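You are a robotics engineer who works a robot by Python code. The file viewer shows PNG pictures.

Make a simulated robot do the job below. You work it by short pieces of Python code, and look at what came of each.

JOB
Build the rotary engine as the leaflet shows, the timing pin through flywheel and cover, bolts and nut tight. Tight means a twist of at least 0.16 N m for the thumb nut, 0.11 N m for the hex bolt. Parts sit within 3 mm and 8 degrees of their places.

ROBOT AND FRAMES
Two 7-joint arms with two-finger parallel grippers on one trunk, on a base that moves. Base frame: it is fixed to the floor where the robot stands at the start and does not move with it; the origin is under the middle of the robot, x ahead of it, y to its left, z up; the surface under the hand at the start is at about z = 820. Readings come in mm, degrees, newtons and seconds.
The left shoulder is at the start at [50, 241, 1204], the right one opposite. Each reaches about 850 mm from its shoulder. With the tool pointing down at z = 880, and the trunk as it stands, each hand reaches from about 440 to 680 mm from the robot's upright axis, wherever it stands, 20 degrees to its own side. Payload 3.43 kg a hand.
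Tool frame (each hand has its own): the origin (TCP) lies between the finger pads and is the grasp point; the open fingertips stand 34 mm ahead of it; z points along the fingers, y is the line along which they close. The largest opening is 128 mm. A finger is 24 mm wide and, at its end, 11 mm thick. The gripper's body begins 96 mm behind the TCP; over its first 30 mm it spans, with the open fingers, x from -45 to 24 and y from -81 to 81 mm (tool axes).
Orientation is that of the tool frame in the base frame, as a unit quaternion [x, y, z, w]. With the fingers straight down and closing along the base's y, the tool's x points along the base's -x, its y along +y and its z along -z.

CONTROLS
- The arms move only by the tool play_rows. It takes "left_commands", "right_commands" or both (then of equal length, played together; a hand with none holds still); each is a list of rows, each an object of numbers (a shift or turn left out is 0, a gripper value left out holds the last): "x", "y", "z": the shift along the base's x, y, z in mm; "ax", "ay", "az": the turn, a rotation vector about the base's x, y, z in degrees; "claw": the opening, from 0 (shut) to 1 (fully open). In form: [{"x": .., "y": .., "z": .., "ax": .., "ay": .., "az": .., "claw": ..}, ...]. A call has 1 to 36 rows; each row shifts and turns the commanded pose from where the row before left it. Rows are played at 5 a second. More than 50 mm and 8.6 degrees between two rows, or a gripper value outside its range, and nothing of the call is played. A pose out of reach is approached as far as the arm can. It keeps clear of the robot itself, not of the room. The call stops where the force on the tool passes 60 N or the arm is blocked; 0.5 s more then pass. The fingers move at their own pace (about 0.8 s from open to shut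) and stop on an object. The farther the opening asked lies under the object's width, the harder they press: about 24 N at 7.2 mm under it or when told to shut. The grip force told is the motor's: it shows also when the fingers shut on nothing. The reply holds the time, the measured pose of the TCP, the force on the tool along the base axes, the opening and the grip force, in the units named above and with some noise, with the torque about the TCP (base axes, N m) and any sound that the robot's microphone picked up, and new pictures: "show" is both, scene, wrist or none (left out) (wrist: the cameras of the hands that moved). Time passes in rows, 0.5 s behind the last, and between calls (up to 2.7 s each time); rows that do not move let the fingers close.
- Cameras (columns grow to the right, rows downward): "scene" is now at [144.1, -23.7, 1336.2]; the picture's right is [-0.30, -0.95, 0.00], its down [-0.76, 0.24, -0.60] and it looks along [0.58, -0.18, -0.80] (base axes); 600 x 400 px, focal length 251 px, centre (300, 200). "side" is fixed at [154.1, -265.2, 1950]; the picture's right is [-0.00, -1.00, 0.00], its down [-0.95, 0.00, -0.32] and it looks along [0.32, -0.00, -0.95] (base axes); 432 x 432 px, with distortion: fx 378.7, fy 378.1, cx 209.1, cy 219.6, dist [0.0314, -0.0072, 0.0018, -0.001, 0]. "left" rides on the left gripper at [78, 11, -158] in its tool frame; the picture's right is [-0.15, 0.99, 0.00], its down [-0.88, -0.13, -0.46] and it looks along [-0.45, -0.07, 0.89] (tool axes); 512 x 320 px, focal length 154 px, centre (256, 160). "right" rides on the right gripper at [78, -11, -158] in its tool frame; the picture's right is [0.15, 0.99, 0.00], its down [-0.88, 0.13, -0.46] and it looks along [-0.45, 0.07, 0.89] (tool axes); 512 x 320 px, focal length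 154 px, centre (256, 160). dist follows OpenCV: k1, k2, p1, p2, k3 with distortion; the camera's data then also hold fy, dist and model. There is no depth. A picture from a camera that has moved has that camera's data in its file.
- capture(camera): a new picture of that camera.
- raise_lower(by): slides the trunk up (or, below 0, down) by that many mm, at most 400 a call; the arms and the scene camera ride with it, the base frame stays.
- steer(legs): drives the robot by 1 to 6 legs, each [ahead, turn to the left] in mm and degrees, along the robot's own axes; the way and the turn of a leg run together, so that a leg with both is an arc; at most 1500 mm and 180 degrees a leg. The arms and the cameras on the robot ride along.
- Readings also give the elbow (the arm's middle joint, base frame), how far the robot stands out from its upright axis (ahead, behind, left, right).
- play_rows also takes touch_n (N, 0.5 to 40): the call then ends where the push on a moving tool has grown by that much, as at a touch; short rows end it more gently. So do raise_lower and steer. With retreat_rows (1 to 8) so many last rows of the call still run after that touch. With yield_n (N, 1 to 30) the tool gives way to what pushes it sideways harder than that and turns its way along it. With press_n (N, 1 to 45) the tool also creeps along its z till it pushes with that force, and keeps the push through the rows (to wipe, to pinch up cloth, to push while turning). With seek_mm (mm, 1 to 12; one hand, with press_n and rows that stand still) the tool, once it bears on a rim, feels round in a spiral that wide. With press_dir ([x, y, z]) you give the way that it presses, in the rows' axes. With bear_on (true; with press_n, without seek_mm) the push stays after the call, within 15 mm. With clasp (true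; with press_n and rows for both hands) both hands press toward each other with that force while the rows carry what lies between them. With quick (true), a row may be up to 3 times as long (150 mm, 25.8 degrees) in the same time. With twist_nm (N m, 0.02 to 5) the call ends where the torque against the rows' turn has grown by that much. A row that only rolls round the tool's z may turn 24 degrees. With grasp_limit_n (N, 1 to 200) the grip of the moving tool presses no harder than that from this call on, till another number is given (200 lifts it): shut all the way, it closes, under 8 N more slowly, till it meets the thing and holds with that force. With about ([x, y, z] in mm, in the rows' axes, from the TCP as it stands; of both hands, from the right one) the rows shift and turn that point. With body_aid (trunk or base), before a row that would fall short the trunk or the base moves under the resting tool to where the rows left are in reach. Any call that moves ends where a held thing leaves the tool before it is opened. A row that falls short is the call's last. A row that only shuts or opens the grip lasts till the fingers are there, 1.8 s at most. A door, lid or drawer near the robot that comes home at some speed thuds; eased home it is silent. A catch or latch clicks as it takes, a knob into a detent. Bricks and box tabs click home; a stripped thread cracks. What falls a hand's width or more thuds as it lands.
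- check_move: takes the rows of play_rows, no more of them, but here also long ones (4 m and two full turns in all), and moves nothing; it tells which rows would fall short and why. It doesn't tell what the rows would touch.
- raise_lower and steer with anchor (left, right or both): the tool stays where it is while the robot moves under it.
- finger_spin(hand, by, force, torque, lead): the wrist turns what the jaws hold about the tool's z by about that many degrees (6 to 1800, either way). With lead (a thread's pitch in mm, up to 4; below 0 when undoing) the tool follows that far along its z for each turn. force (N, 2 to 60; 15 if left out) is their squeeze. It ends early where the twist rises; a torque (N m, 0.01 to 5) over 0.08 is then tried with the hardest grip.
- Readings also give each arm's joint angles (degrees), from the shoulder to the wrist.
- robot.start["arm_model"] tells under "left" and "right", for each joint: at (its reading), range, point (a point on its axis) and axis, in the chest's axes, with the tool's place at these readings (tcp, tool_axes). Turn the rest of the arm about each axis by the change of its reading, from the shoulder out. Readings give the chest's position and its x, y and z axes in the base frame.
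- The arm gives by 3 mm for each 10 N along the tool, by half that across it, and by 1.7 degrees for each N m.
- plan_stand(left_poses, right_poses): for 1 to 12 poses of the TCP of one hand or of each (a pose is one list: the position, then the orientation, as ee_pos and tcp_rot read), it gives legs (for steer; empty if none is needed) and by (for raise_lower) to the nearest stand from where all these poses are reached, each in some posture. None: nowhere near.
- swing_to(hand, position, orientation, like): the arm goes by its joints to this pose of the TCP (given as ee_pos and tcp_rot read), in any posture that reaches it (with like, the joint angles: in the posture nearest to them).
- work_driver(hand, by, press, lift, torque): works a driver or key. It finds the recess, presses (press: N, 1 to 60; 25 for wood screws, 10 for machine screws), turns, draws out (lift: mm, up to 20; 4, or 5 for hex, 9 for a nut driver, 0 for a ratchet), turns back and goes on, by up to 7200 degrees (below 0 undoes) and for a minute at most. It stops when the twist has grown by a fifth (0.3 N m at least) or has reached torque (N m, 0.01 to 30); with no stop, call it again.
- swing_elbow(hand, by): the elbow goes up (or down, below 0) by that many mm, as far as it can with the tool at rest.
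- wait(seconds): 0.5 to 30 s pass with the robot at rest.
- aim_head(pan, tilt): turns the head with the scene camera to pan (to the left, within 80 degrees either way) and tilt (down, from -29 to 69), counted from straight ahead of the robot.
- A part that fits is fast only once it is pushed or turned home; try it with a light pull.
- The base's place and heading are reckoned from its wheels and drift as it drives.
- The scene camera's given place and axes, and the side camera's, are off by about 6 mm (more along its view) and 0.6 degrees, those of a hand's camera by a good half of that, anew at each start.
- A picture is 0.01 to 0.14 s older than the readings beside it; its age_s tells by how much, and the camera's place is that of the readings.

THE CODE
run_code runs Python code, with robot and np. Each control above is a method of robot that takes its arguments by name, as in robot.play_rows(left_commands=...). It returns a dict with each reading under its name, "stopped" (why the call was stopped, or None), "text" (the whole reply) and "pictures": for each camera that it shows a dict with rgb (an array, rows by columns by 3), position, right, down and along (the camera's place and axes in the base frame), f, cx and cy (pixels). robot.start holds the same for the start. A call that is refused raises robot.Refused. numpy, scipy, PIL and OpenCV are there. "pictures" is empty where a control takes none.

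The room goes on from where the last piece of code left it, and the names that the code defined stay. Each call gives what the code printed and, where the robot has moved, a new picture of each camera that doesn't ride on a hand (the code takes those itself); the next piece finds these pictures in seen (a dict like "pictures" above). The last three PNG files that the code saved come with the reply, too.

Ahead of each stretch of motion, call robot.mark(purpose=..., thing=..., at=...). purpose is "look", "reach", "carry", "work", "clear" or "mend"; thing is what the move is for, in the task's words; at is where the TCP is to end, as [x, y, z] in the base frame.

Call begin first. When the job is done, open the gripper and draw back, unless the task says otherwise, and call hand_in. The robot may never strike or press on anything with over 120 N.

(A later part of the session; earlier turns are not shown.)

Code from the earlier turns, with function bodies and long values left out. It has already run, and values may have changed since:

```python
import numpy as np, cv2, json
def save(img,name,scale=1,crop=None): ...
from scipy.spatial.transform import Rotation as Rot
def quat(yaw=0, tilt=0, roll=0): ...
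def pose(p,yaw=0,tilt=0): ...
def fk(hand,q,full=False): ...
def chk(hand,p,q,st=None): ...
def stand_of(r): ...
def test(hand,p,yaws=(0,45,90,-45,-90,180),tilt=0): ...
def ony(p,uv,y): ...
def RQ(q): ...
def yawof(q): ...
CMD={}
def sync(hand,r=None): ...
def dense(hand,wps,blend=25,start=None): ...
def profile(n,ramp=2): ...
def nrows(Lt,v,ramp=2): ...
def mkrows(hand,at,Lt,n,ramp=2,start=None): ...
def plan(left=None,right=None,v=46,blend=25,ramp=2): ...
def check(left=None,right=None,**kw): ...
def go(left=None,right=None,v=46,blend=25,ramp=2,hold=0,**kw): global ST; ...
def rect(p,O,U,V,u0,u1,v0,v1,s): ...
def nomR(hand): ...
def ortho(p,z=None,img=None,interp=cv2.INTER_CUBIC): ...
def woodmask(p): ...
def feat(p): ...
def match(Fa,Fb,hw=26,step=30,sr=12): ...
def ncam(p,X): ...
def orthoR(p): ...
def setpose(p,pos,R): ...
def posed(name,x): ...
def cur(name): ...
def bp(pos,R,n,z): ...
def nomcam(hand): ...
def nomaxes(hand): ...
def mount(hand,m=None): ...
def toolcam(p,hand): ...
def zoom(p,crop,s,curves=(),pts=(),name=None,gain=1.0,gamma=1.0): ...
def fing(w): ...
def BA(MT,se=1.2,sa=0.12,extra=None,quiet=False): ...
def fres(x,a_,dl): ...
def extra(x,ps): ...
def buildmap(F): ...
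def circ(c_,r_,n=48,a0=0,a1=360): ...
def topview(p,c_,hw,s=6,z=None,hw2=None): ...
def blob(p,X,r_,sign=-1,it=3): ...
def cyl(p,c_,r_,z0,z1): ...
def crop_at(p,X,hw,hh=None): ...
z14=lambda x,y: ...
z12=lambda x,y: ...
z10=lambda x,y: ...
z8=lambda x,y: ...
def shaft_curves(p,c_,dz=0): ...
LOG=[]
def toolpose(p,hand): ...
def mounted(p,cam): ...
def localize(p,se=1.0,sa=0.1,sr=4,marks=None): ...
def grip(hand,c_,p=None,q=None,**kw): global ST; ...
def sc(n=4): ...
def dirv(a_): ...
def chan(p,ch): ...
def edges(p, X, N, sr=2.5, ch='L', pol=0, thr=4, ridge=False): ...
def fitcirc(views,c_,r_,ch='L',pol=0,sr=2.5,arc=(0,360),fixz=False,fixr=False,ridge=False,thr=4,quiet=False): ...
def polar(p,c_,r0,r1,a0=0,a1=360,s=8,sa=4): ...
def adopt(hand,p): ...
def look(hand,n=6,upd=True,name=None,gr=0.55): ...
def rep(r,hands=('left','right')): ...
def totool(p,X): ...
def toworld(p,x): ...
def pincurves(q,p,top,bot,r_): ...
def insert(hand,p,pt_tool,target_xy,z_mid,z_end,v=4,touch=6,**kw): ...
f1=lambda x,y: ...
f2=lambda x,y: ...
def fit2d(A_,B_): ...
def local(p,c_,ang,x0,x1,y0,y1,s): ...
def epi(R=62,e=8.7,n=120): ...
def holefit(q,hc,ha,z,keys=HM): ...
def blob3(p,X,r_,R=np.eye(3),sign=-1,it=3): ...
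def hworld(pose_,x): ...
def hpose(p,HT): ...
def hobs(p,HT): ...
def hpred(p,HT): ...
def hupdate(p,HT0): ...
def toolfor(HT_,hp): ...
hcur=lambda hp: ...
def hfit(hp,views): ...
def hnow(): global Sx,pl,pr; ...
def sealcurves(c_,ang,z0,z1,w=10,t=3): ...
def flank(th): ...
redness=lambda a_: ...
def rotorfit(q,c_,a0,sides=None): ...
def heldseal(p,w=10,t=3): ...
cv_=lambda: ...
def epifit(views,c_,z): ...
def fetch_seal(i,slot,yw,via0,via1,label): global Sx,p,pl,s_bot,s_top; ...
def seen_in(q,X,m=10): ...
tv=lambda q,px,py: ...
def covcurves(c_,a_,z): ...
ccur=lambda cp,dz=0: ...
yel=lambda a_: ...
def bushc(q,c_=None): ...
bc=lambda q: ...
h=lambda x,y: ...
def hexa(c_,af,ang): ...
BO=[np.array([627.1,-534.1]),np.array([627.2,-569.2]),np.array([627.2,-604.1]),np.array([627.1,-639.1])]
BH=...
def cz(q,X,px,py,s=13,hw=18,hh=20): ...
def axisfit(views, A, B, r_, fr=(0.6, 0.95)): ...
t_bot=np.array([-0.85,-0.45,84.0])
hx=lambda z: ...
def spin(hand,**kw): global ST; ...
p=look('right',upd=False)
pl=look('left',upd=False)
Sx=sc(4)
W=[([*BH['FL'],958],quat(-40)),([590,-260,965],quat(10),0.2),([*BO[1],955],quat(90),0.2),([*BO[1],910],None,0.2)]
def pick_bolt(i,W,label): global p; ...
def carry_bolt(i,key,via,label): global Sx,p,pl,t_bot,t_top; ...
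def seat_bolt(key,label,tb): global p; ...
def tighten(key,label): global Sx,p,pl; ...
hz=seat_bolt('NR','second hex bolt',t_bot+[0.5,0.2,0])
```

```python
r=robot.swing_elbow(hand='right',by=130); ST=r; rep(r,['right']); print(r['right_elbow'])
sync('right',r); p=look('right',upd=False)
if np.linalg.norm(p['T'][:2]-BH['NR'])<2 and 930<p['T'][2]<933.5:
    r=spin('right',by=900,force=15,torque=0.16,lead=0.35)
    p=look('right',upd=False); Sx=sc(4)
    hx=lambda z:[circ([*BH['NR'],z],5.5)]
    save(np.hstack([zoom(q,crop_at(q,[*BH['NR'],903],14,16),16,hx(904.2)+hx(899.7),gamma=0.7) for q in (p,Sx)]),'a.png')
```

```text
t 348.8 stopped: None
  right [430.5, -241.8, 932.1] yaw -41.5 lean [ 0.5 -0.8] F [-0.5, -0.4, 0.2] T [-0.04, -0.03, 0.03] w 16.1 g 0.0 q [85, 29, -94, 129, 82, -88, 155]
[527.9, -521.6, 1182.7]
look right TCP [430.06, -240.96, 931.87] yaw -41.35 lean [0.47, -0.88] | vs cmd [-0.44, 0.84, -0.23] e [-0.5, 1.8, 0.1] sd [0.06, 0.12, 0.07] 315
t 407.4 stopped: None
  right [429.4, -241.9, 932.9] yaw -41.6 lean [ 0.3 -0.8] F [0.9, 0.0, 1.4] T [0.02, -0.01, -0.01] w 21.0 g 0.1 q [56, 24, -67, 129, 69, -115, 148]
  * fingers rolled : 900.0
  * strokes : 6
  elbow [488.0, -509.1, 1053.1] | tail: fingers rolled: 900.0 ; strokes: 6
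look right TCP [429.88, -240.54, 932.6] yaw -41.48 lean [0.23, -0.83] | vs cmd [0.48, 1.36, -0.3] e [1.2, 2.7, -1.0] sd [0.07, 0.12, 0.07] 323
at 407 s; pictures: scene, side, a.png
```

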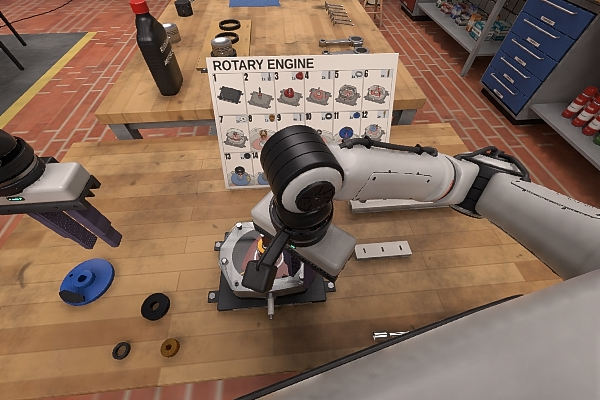

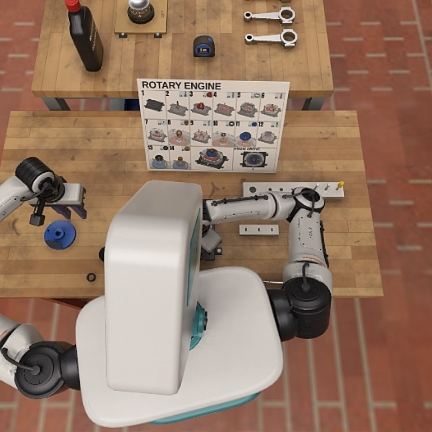

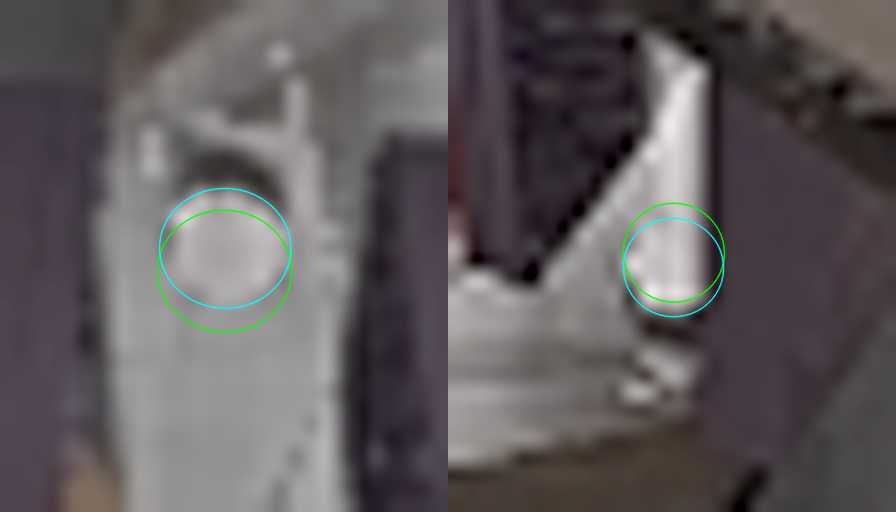

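```python
print(r['text'].split('right_ee_pos')[1])
p=look('right',n=20,upd=False); Sx=sc(12)
def stretch(im):
    a_=im.astype(np.float32); lo,hi=np.percentile(a_,[15,99.5]); return (255*((a_-lo)/(hi-lo)).clip(0,1)).astype(np.uint8)
pPrev=LOG[-4]['p']
save(np.hstack([stretch(topview(q,[*BH['NR'],899.7],12,18)) for q in(pPrev,p,Sx)]),'a.png')
print([L_['st']['t'] for L_ in LOG[-5:]],[L_['hand'] for L_ in LOG[-5:]])
```

```text
: [429.4, -241.9, 932.9]
right_tcp_rot: [0.355, 0.935, -0.006, 0.005]
right_wrist_force: [0.9, 0.0, 1.4]
right_mean force: [-0.01, 0.15, 0.04]
right_wrist_torque: [0.02, -0.01, -0.01]
right_grip_width: 21.0
right_grasp_force: 0.1
right_joint angles: [55.5, 24.3, -66.7, 129.2, 68.7, -115.3, 147.8]
right_elbow: [488.0, -509.1, 1053.1]
trunk travel left (down, up): [-380.0, 21.0]
robot x, y, heading: [125.9, -232.5, 12.3]
stands out: [501.0, 280.0, 536.0, 417.0]
chest position: [124.8, -228.3, 1208.8]
chest axes: [[0.9758, 0.2188, 0.0], [-0.2188, 0.9758, 0.0], [0.0, 0.0, 1.0]]
head pan, tilt: [-17.7, 52.8]
fingers rolled: 900.0
strokes: 6
look right TCP [429.87, -240.54, 932.6] yaw -41.48 lean [0.23, -0.83] | vs cmd [0.47, 1.36, -0.3] e [1.2, 2.7, -1.0] sd [0.07, 0.12, 0.07] 316
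[347.4, 347.4, 348.8, 407.4, 407.4] ['right', 'left', 'right', 'right', 'right']
at 407 s; pictures: a.png
```

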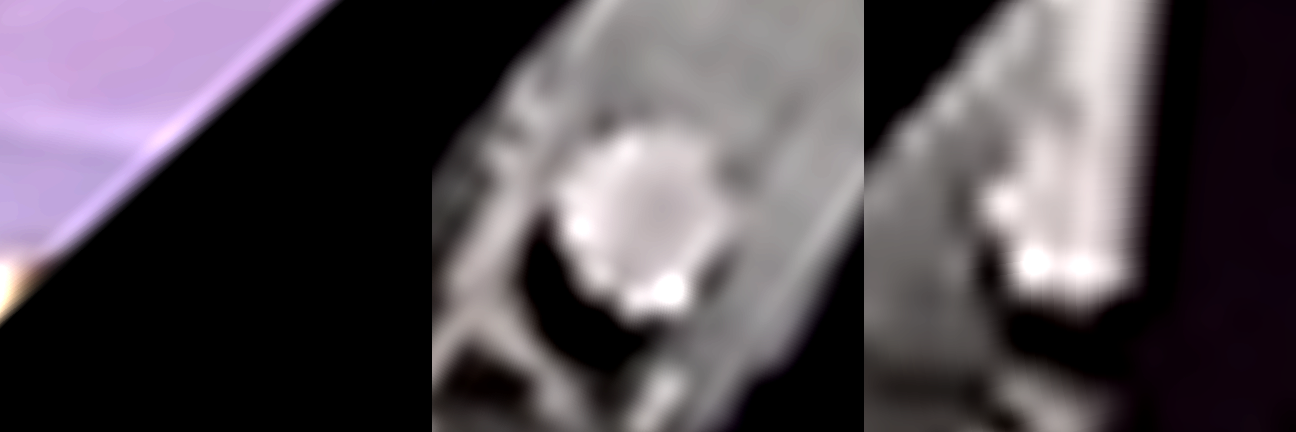

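```python
adopt('right',p)
robot.mark(purpose='work',thing='second hex bolt',at=[*BH['NR'],931.2])
r=go(right=[([*BH['NR'],931.6],quat(22),0.15)],v=46,ramp=1,hold=2)
p=look('right')
r=grip('right',0,[*BH['NR'],931.2],quat(22))
def twist(hand,deg,nm,step=3.0,hold=0):
    global ST
    n=int(round(abs(deg)/step)); rows=[{'az':-float(np.sign(deg))*step}]*n+[{'x':0}]*hold
    y0=yawof(ST[hand+'_tcp_rot'])
    r=robot.play_rows(**{hand+'_commands':rows},twist_nm=nm); ST=r; rep(r,[hand]); c_=CMD[hand]['c']; sync(hand,r); print('  turned %.1f'%((y0-yawof(r[hand+'_tcp_rot'])+180)%360-180)); return r
def meantorque(hand,n=5):
    global ST
    T=[]
    for i in range(n): ST=robot.wait(seconds=0.5); T.append(ST[hand+'_wrist_torque'])
    print('mean torque',np.mean(T,0).round(3).tolist(),'w',ST[hand+'_grip_width'],'F',ST[hand+'_mean force'])
r=twist('right',60,0.16)
meantorque('right',3)
```

```text
t 409.9 stopped: None
  right [429.7, -243.0, 931.1] yaw 21.9 lean [-0.2  0.3] F [0.6, 0.4, 0.5] T [-0.02, 0.01, -0.02] w 20.1 g 0.1 q [74, 30, -84, 130, 78, -96, 89]
look right TCP [429.96, -242.14, 930.9] yaw 21.84 lean [-0.14, 0.24] | vs cmd [-0.24, -0.84, -0.7] e [-0.7, -0.2, -0.1] sd [0.08, 0.08, 0.1] 322
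t 410.8 stopped: None
  right [431.1, -241.7, 931.6] yaw 21.9 lean [-0.   0.2] F [0.0, -0.8, 0.0] T [-0.05, -0.06, -0.06] w 9.0 g 23.2 q [74, 30, -84, 130, 78, -97, 89]
t 412.0 stopped: stopped in row 3 (right hand): the torque grew by the amount asked; the commanded pose is now the measured one
  right [431.2, -241.7, 931.6] yaw 16.0 lean [0.1 0.1] F [-0.1, 0.5, 1.0] T [0.01, -0.03, 0.01] w 9.0 g 24.3 q [74, 30, -84, 130, 78, -97, 95]
  turned 5.9
mean torque [-0.013, 0.0, 0.033] w 9.0 F [0.4, -0.15, 0.0]
at 414 s; pictures: scene, side
```

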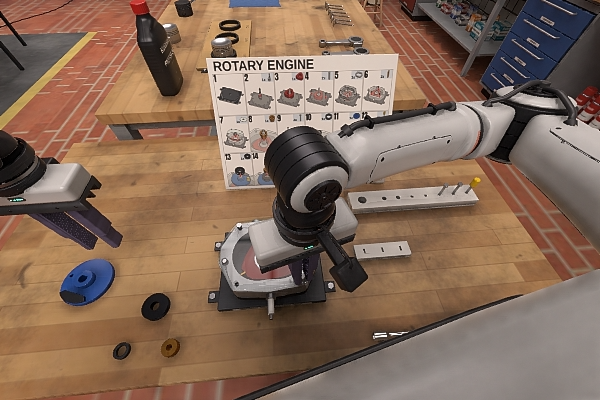

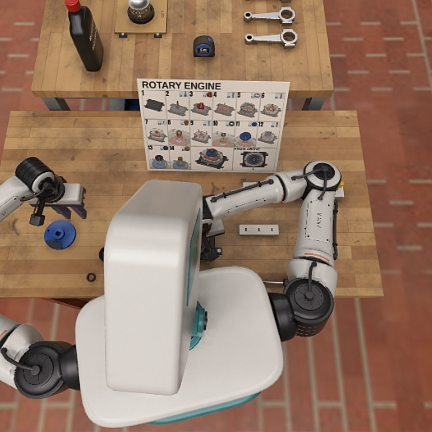

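```python
def creep(hand,target,step=2.0,nmax=10,wmax=1.0):
    global ST
    w0=ST[hand+'_grip_width']
    for i in range(nmax):
        r=robot.play_rows(**{hand+'_commands':[{'az':-step}]}); ST=r
        CMD[hand]['R']=Rot.from_euler('z',-step,degrees=True)*CMD[hand]['R']
        T=[r[hand+'_wrist_torque'][2]]
        if T[0]>target-0.06:
            for k in range(3): ST=robot.wait(seconds=0.5); T.append(ST[hand+'_wrist_torque'][2])
        print(i,'yaw %.1f'%yawof(ST[hand+'_tcp_rot']),'T',T,'w',ST[hand+'_grip_width'],'g',ST[hand+'_grasp_force'],'F',ST[hand+'_wrist_force'],r['stopped'],[v for k,v in r.items() if 'sound' in k])
        if np.mean(T)>=target or ST[hand+'_grip_width']>w0+wmax or r['stopped']: break
    return np.mean(T)
print(creep('right',0.15))
```

```text
0 yaw 13.9 T [0.18, 0.1, 0.09, 0.06] w 9.1 g 24.0 F [0.1, 0.2, -0.6] None []
1 yaw 11.9 T [0.15, 0.09, 0.08, 0.03] w 8.9 g 24.2 F [-1.1, -0.1, 0.4] None []
2 yaw 9.9 T [0.17, 0.1, 0.07, 0.05] w 9.0 g 23.7 F [0.0, 0.2, 0.9] None []
3 yaw 8.1 T [0.17, 0.08, 0.1, 0.1] w 9.1 g 23.9 F [-0.5, -0.3, 0.4] None []
4 yaw 5.8 T [0.15, 0.07, 0.05, 0.05] w 9.2 g 24.4 F [0.0, -0.4, 0.3] None []
5 yaw 4.0 T [0.15, 0.09, 0.08, 0.08] w 9.3 g 23.9 F [0.0, -0.1, -0.3] None []
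6 yaw 2.3 T [0.09] w 9.3 g 23.8 F [-0.8, -0.5, -0.6] None []
7 yaw -0.0 T [0.12, 0.12, 0.06, 0.09] w 9.4 g 24.2 F [0.0, -0.3, -0.2] None []
8 yaw -1.9 T [0.15, 0.08, 0.07, 0.08] w 9.7 g 24.0 F [0.0, 0.5, -0.4] None []
9 yaw -4.0 T [0.1, 0.1, 0.04, 0.06] w 9.7 g 23.9 F [-0.6, 0.0, 2.5] None []
0.07500000000000001
at 431 s; pictures: scene, side
```

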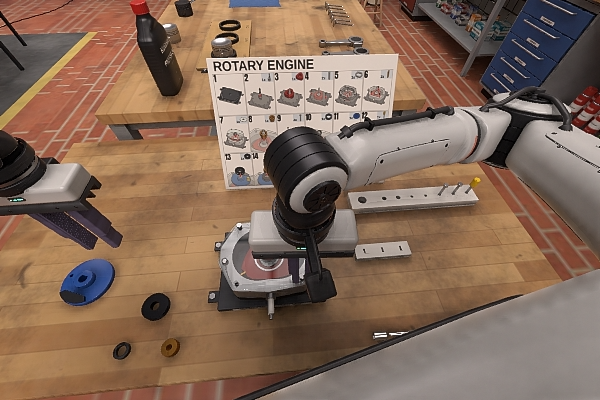

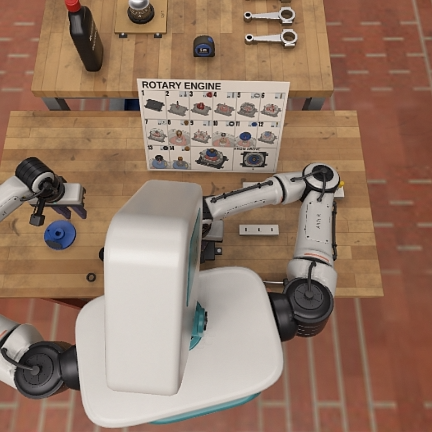

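```python
import inspect
robot.mark(purpose='work',thing='hex bolt 2',at=[*BH['NR'],931])
r=spin('right',by=180,force=24,torque=0.16)
print(r['text'][-600:])
p=look('right',upd=False); pl=look('left',upd=False); Sx=sc(4)
hx=lambda z:[circ([*BH['NR'],z],5.5)]
save(np.hstack([zoom(q,crop_at(q,[*BH['NR'],903],14,16),16,hx(899.7),gamma=0.7) for q in (p,pl,Sx)]),'a.png')
```

```text
t 454.4 stopped: None
  right [426.8, -243.8, 932.3] yaw -7.8 lean [ 0.2 -0. ] F [0.3, 0.4, 0.3] T [-0.05, -0.03, 0.0] w 16.9 g 0.0 q [57, 26, -68, 130, 70, -112, 115]
  * fingers rolled : 180.0
  * strokes : 4
  elbow [490.1, -516.5, 1060.1] | tail: fingers rolled: 180.0 ; strokes: 4
: [0.068, 0.998, 0.0, 0.002]
right_wrist_force: [0.3, 0.4, 0.3]
right_mean force: [0.34, 0.26, 0.18]
right_wrist_torque: [-0.05, -0.03, 0.0]
right_grip_width: 16.9
right_grasp_force: 0.0
right_joint angles: [57.0, 25.9, -68.4, 129.9, 69.5, -112.5, 114.6]
right_elbow: [490.1, -516.5, 1060.1]
trunk travel left (down, up): [-382.0, 19.0]
robot x, y, heading: [125.9, -232.5, 12.3]
stands out: [501.0, 280.0, 536.0, 425.0]
chest position: [125.1, -229.8, 1209.7]
chest axes: [[0.9758, 0.2188, 0.0], [-0.2188, 0.9758, 0.0], [0.0, 0.0, 1.0]]
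head pan, tilt: [-17.7, 52.8]
fingers rolled: 180.0
strokes: 4
look right TCP [428.65, -241.9, 932.2] yaw -7.77 lean [0.18, -0.05] | vs cmd [1.85, 1.9, -0.1] e [-0.5, 1.4, -0.7] sd [0.08, 0.09, 0.07] 335
look left TCP [514.87, 109.79, 955.28] yaw -0.01 lean [0.25, -0.12] | vs cmd [0.11, -0.31, -0.37] e [-1.6, 1.8, 0.6] sd [0.12, 0.09, 0.06] 340
at 454 s; pictures: scene, side, a.png
```

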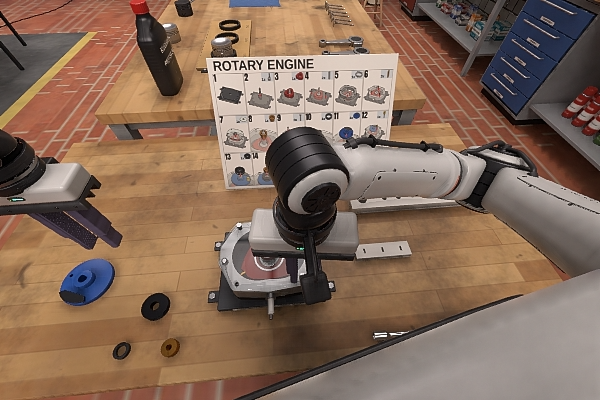

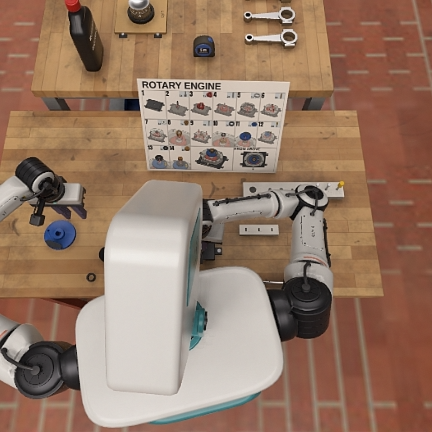

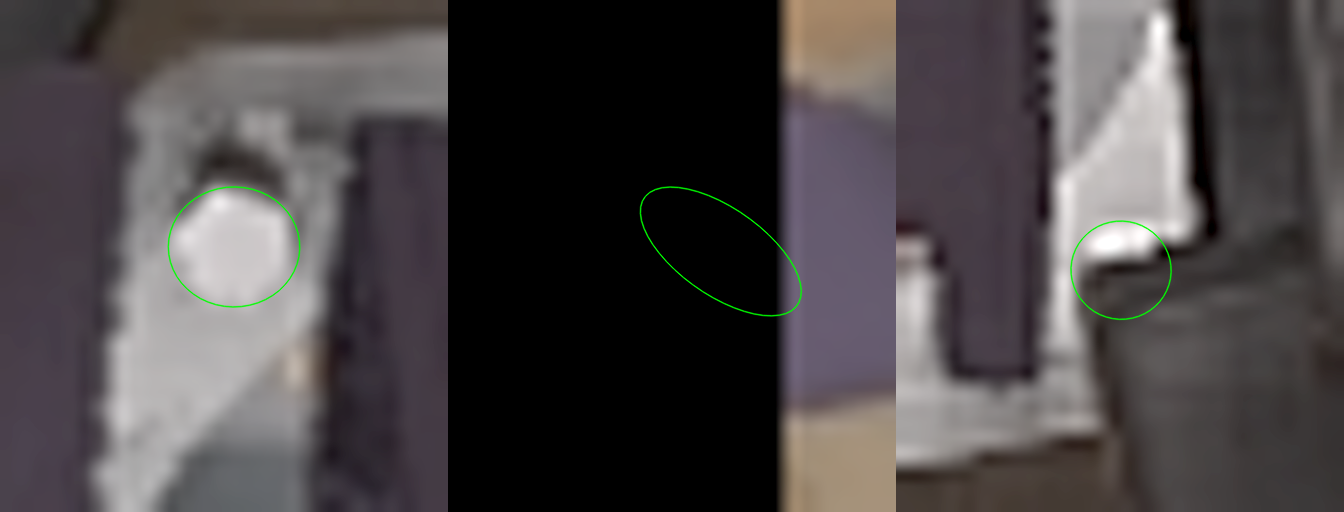

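```python
adopt('right',p); CMD['right']['c']=0.132
W=[([429,-242,962],None,0.2),([470,-340,985],quat(20),0.2),([600,-560,985],quat(85),0.2),([*BO[2],955],quat(90),0.2),([*BO[2],910],None,0.2)]
print(check(right=W))
```

```text
rows 17
every row is in reach
None
at 454 s; pictures: scene, side
```

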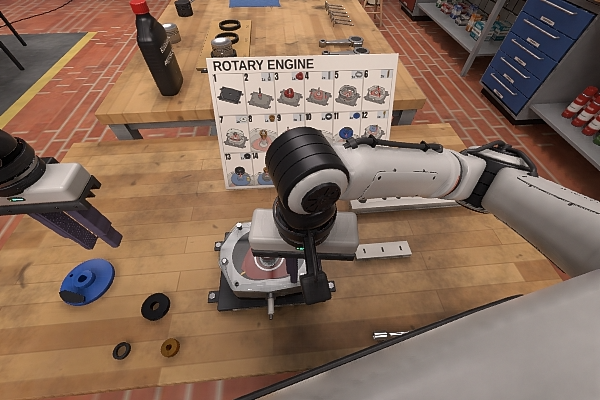

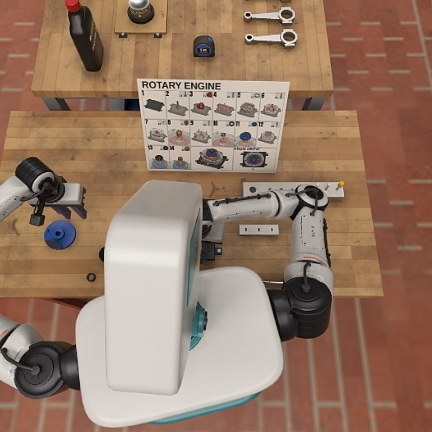

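```python
pick_bolt(2,W,'hex bolt 3')
```

```text
t 458.8 stopped: None
  right [627.9, -603.2, 910.3] yaw 90.0 lean [-0.2 -0.2] F [0.3, 0.1, 0.0] T [0.02, -0.01, 0.0] w 25.9 g 0.1 q [63, 80, -69, 98, 84, -85, -60]
  elbow [355.6, -736.5, 1174.6]
look right TCP [628.78, -604.48, 910.19] yaw 89.99 lean [0.02, -0.25] | vs cmd [1.58, -0.38, 0.19] e [0.4, 0.0, 0.6] sd [0.21, 0.21, 0.1] 134
t 459.9 stopped: None
  right [626.0, -602.8, 910.6] yaw 90.0 lean [0.1 0.1] F [0.1, -0.5, 1.0] T [0.0, 0.03, -0.02] w 9.1 g 24.4 q [62, 80, -69, 98, 85, -84, -60]
at 460 s; pictures: scene, side, b.png
```

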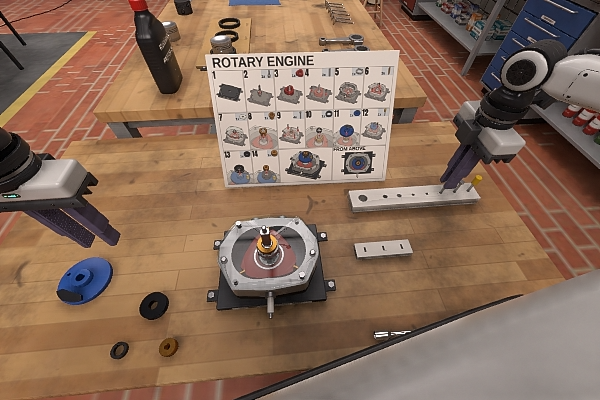

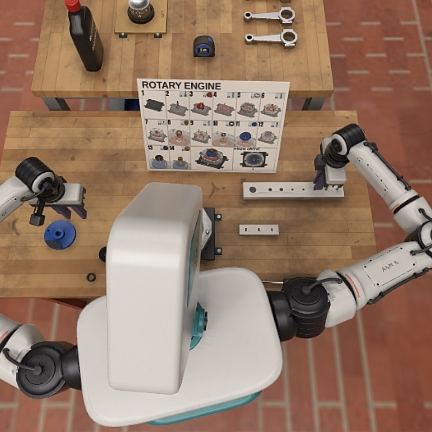

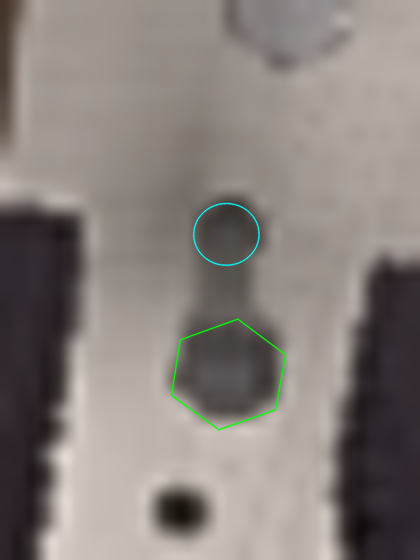

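```python
carry_bolt(2,'FR',[([580,-380,1000],None)],'hex bolt 3')
```

```text
look right TCP [626.94, -604.55, 910.61] yaw 90.01 lean [0.08, 0.1] | vs cmd [-0.26, -0.45, 0.41] e [-0.2, -1.2, -0.5] sd [0.21, 0.22, 0.1] 136
[-0.4 -0.2 30.3] [-0.3 -0.1 84.6]
t 463.8 stopped: None
  right [543.4, -243.2, 981.3] yaw 90.0 lean [0.1 0.2] F [1.2, 0.3, -0.7] T [0.0, -0.02, -0.02] w 9.0 g 23.7 q [83, 32, -80, 110, 87, -98, 0]
  elbow [523.8, -539.5, 1176.1]
look right TCP [544.55, -241.05, 981.44] yaw 90.00 lean [-0.01, 0.16] | vs cmd [0.05, 0.45, -1.56] e [-0.1, -0.1, -1.0] sd [0.3, 0.24, 0.12] 178
look left TCP [514.92, 109.71, 955.26] yaw -0.03 lean [0.24, -0.12] | vs cmd [0.16, -0.39, -0.39] e [-1.5, 1.9, 0.7] sd [0.11, 0.09, 0.06] 342
tip [544.53, -240.51, 896.83]
[([0.99, 0.15, -0.0], -0.18, -0.17, 12), ([-0.96, -0.29, -0.0], 0.05, 0.25, 11), ([-0.07, -1.0, -0.0], 0.2, 0.03, 12)]
at 464 s; pictures: scene, side, r.png, a.png
```

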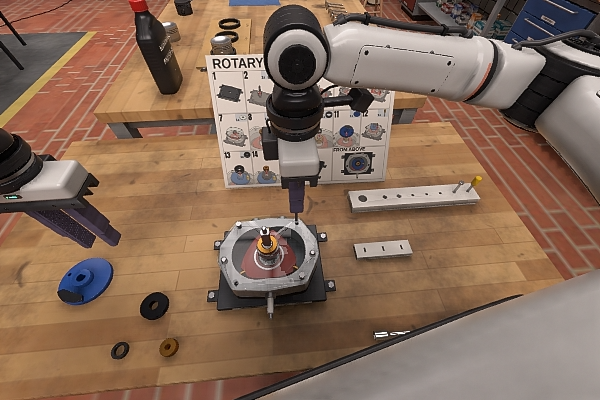

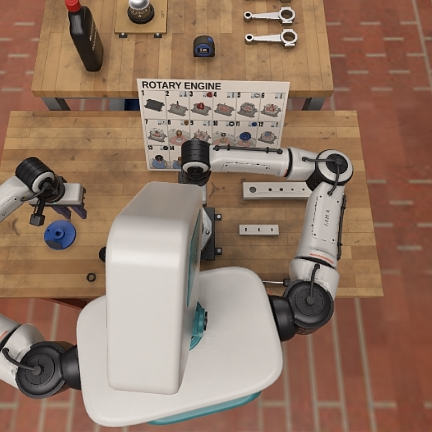

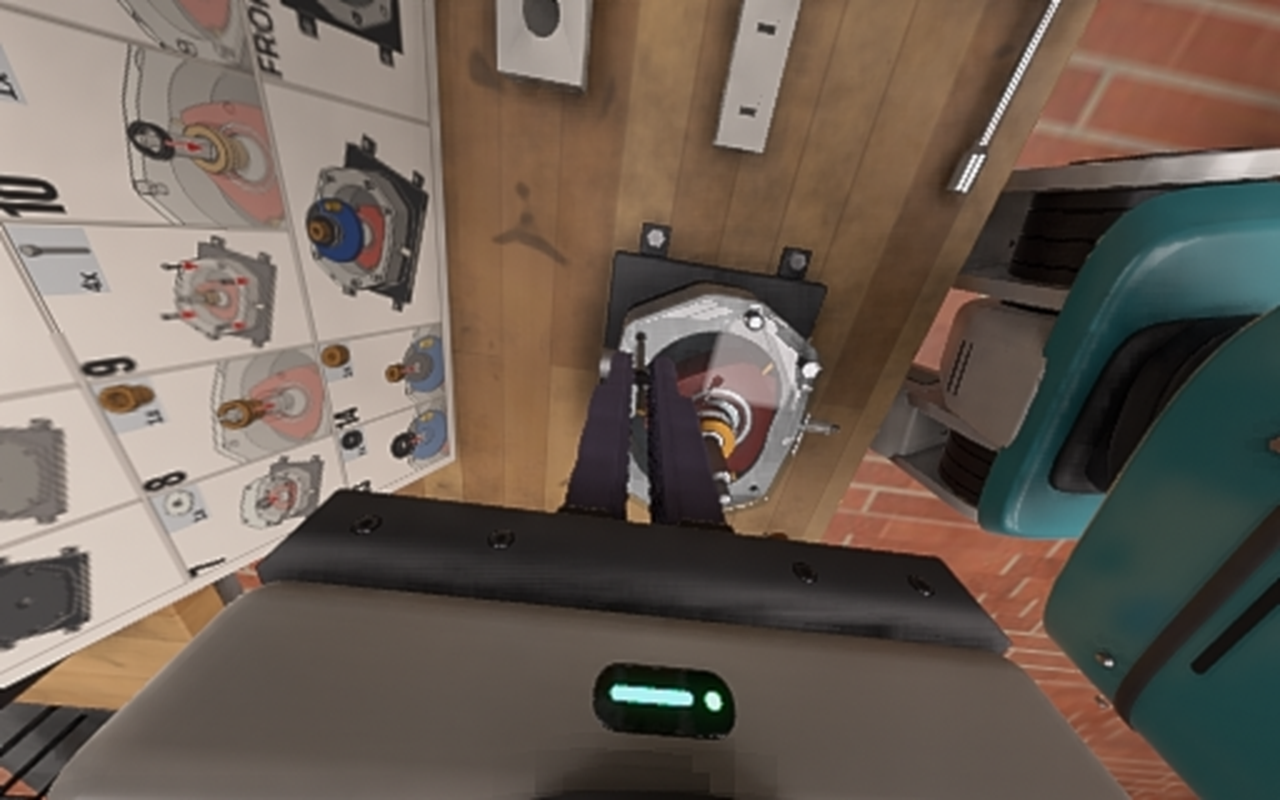

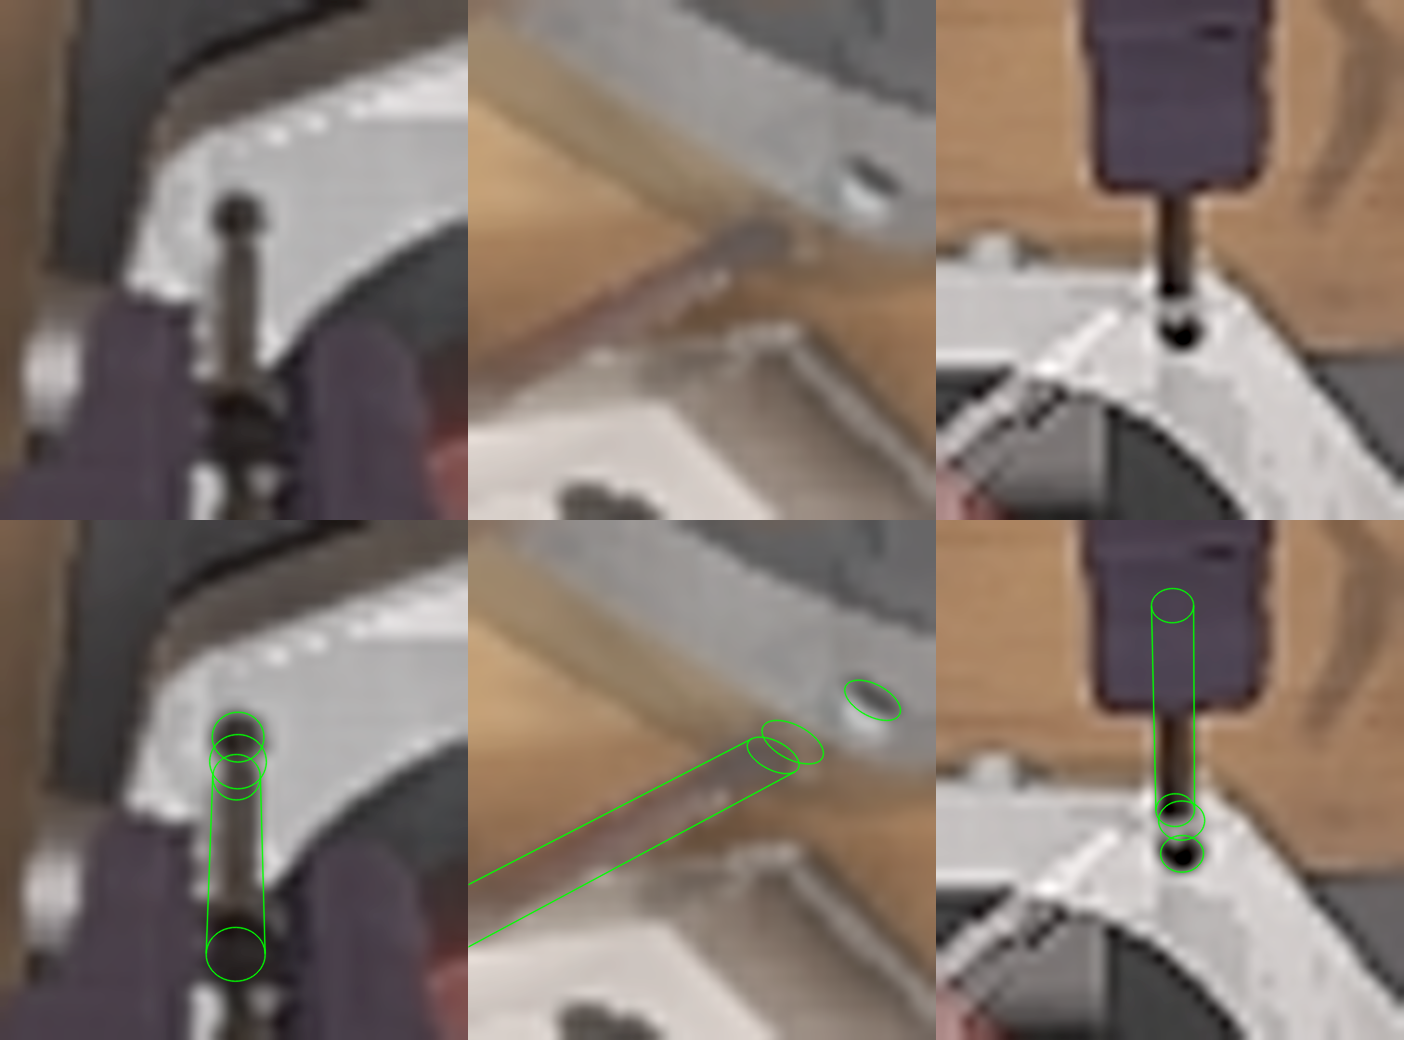

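```python
hz=seat_bolt('FR','hex bolt 3',t_bot); print(hz)
```

```text
shift [-0.03, -0.99]
t 467.0 stopped: stopped in row 13 (right hand): the force on the tool changed by as much as was asked; the commanded pose now lies on the row's line, as far along as the tool got
  right [542.2, -242.3, 933.2] yaw 90.0 lean [0.1 0.1] F [-0.2, 0.8, 0.1] T [0.02, 0.01, -0.02] w 9.0 g 24.2 q [78, 33, -82, 110, 81, -94, -1]
look right TCP [544.62, -241.56, 934.19] yaw 90.00 lean [-0.03, 0.1] | vs cmd [2.42, 0.74, 0.99] e [-0.4, -0.1, -0.4] sd [0.3, 0.32, 0.12] 140
head [544.6, -241.11, 903.88]
903.8782495430922
at 467 s; pictures: scene, side
```

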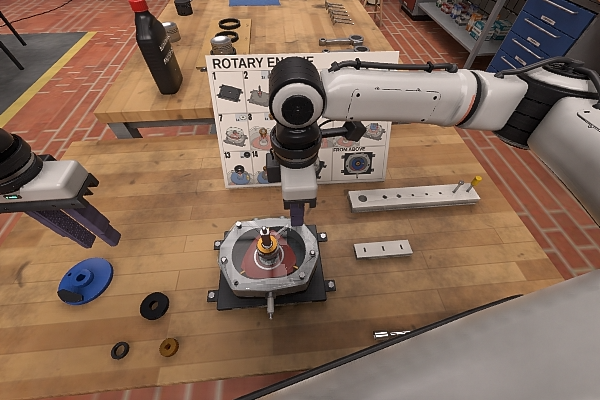

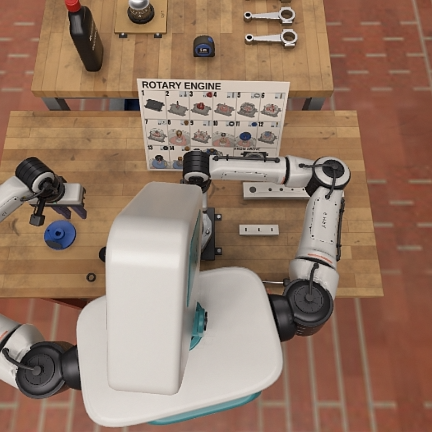

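```python
def tighten(key,label,by=1800,force=24,lead=None):
    global p,pl,Sx
    robot.mark(purpose='work',thing=label,at=[*BH[key],931])
    if lead is None: lead=float(np.clip((p['T'][2]-931.2)/4.6,0.0,1))
    print('lead',lead)
    r=spin('right',by=by,force=force,torque=0.16,lead=round(lead,2))
    p=look('right',upd=False); pl=look('left',upd=False); Sx=sc(4)
    hx=lambda z:[circ([*BH[key],z],5.5)]
    save(np.hstack([zoom(q,crop_at(q,[*BH[key],903],14,16),16,hx(904.2)+hx(899.7),gamma=0.7) for q in (p,pl,Sx)]),'a.png')
    return r
r=tighten('FR','hex bolt 3',lead=0.75)
```

```text
lead 0.75
t 532.9 stopped: None
  right [542.2, -240.8, 930.0] yaw -71.0 lean [-0.1 -0.3] F [0.2, -0.7, 0.6] T [-0.03, -0.03, 0.04] w 16.0 g 0.1 q [55, 25, -56, 110, 64, -115, 153]
  * fingers rolled : 1240.0
  * strokes : 8
  elbow [492.7, -508.8, 1048.4] | tail: fingers rolled: 1240.0 ; strokes: 8
look right TCP [544.17, -240.51, 930.29] yaw -71.02 lean [-0.11, -0.31] | vs cmd [1.97, 0.29, 0.29] e [0.1, 1.6, -0.7] sd [0.21, 0.24, 0.09] 162
look left TCP [514.93, 109.78, 955.39] yaw -0.01 lean [0.25, -0.12] | vs cmd [0.16, -0.32, -0.26] e [-1.6, 1.8, 0.7] sd [0.12, 0.09, 0.06] 333
at 533 s; pictures: scene, side, a.png
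```

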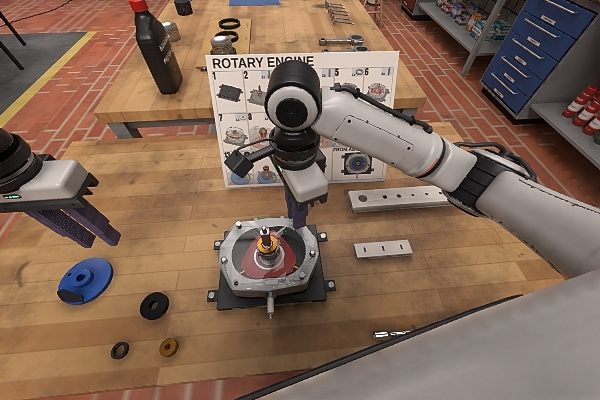

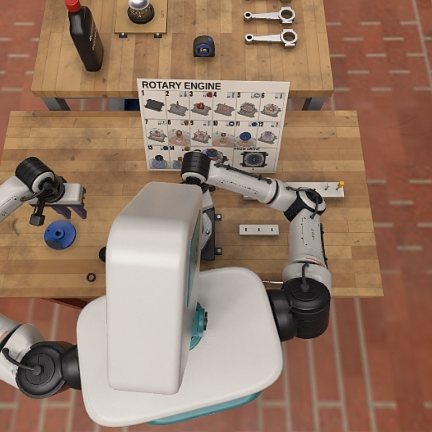

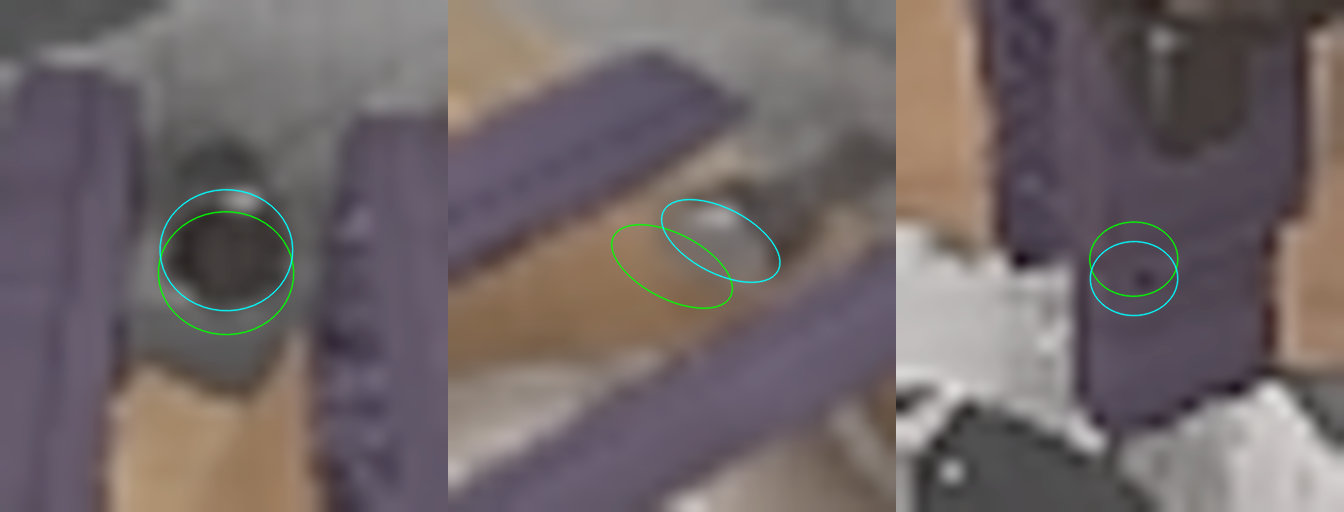

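```python
adopt('right',p)
r=go(right=[([*BH['FR'],931.2],quat(-71),None)],v=10,ramp=1)
r=tighten('FR','hex bolt 3',by=1000,lead=0.1)
```

```text
t 533.5 stopped: None
  right [543.3, -242.3, 930.6] yaw -71.0 lean [-0.  -0.3] F [-0.7, -0.6, -0.8] T [0.0, 0.0, -0.02] w 16.0 g 0.0 q [56, 26, -58, 110, 65, -114, 154]
lead 0.1
t 586.0 stopped: the twist at the wrist rose to the torque asked for
  right [543.7, -242.0, 930.1] yaw -171.1 lean [-0.2 -0. ] F [-0.1, -0.1, 0.5] T [0.02, 0.01, 0.02] w 16.2 g 0.1 q [72, 32, -76, 110, 77, -99, -101]
  * fingers rolled : 475.0
  * strokes : 7
  elbow [511.8, -538.2, 1127.6] | tail: fingers rolled: 475.0 ; strokes: 7 ; stopped: the twist at the wrist rose to the torque asked for
look right TCP [545.18, -240.99, 930.6] yaw -171.11 lean [-0.18, 0.0] | vs cmd [1.48, 1.01, 0.5] e [1.4, 0.2, 0.4] sd [0.13, 0.09, 0.07] 283
look left TCP [514.9, 109.76, 955.36] yaw -0.02 lean [0.25, -0.11] | vs cmd [0.14, -0.34, -0.3] e [-1.6, 1.8, 0.7] sd [0.12, 0.09, 0.06] 339
at 586 s; pictures: scene, side, a.png
```

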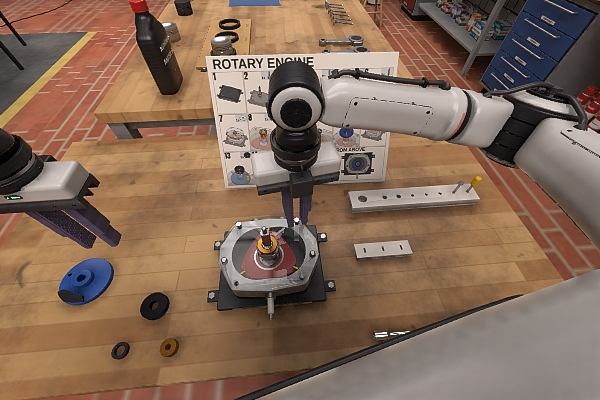

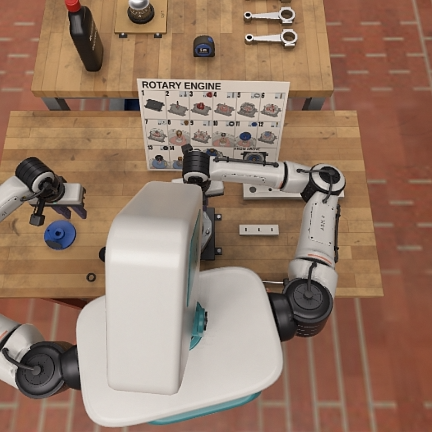

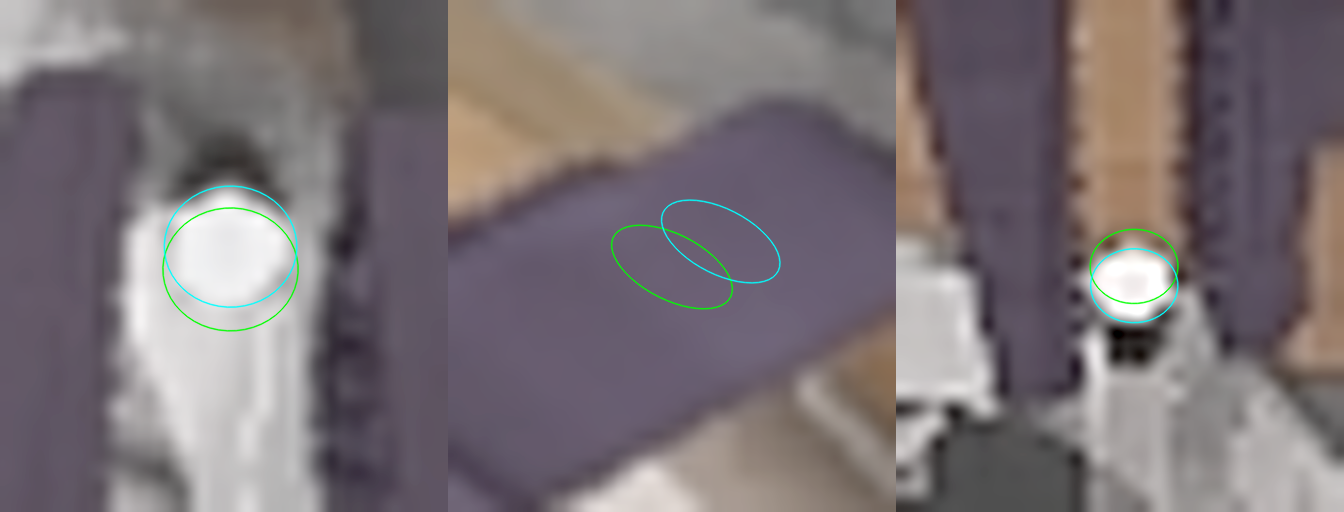

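```python
adopt('right',p); CMD['right']['c']=0.127
W=[([545,-241.3,960],None,0.2),([565,-350,985],quat(160),0.2),([612,-590,985],quat(95),0.2),([*BO[3],955],quat(90),0.2),([*BO[3],910],None,0.2)]
check(right=W)
pick_bolt(3,W,'hex bolt 4')
```

```text
rows 17
every row is in reach
t 590.3 stopped: None
  right [625.6, -641.5, 910.1] yaw 89.8 lean [ 0.1 -0.2] F [0.4, -0.3, -0.1] T [-0.03, -0.01, 0.02] w 26.1 g 0.0 q [62, 83, -70, 94, 86, -83, -66]
  elbow [346.1, -739.2, 1184.3]
look right TCP [627.37, -641.03, 910.19] yaw 89.67 lean [0.12, -0.14] | vs cmd [0.27, -1.93, 0.19] e [-0.9, -0.7, -0.3] sd [0.23, 0.24, 0.12] 119
t 591.1 stopped: None
  right [624.5, -638.4, 909.4] yaw 90.2 lean [-0.2 -0. ] F [0.0, 0.8, 0.2] T [0.02, 0.01, 0.01] w 8.8 g 24.0 q [62, 83, -70, 94, 86, -83, -66]
at 591 s; pictures: scene, side, b.png
```

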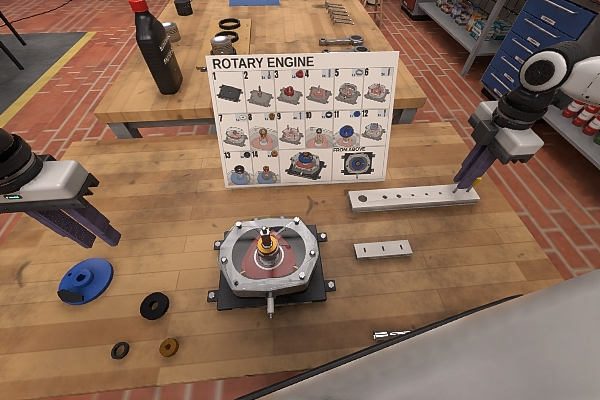

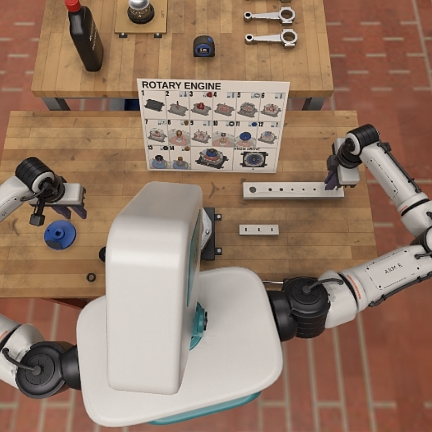

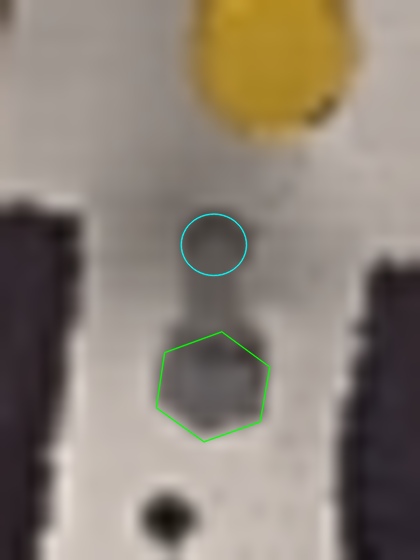

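```python
via=[([450,-300,1000],None),([425,-190,1000],None)]
W=[([*CMD['right']['p'][:2],950],None),([*CMD['right']['p'][:2],995],quat(90))]+via+[([*BH['NL'],1000],None),([*BH['NL'],983],None),([*BH['NL'],931],None)]
check(right=W)
```

```text
rows 18
every row is in reach
at 591 s; pictures: scene, side
```

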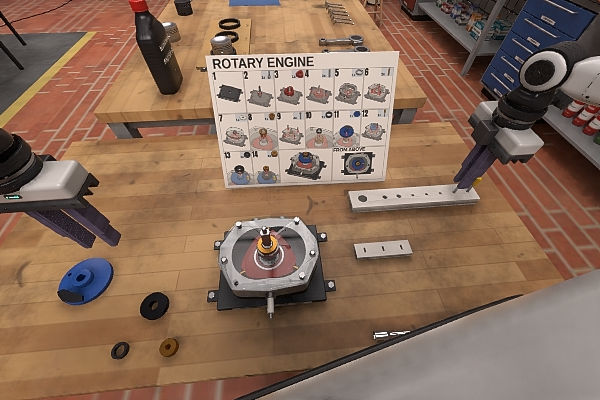

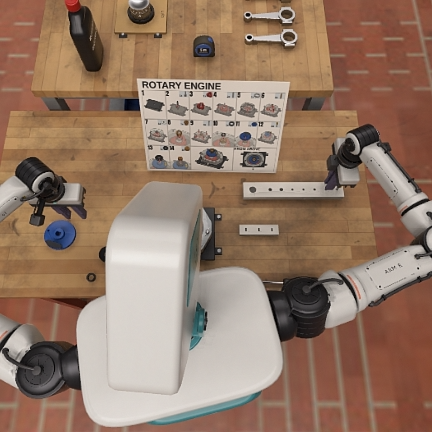

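```python
carry_bolt(3,'NL',via,'hex bolt 4')
```

```text
look right TCP [626.32, -638.89, 910.41] yaw 90.19 lean [0.16, -0.12] | vs cmd [-0.78, 0.21, 0.21] e [0.3, -0.1, 0.3] sd [0.23, 0.24, 0.12] 122
[ 0.2 -0.7 30.1] [ 0.  -0.5 84.4]
t 596.0 stopped: None
  right [429.2, -124.8, 982.6] yaw 90.3 lean [-0.2  0.2] F [-0.3, 0.6, 0.1] T [-0.03, -0.02, 0.03] w 8.8 g 23.9 q [85, 8, -84, 109, 87, -96, 24]
  elbow [528.7, -407.2, 1183.1]
look right TCP [429.94, -124.03, 983.23] yaw 90.26 lean [-0.18, 0.19] | vs cmd [-0.36, 0.67, 0.23] e [-0.0, 0.5, -0.4] sd [0.17, 0.22, 0.16] 233
look left TCP [514.94, 109.71, 955.39] yaw -0.02 lean [0.26, -0.12] | vs cmd [0.17, -0.39, -0.26] e [-1.6, 1.9, 0.7] sd [0.12, 0.09, 0.06] 342
tip [429.68, -123.78, 898.82]
[([0.99, 0.15, -0.0], 0.3, 0.1, 8), ([-1.0, 0.02, 0.0], -0.25, 0.2, 7), ([0.52, -0.86, -0.01], 0.23, -0.07, 8)]
at 596 s; pictures: scene, side, r.png, a.png
```

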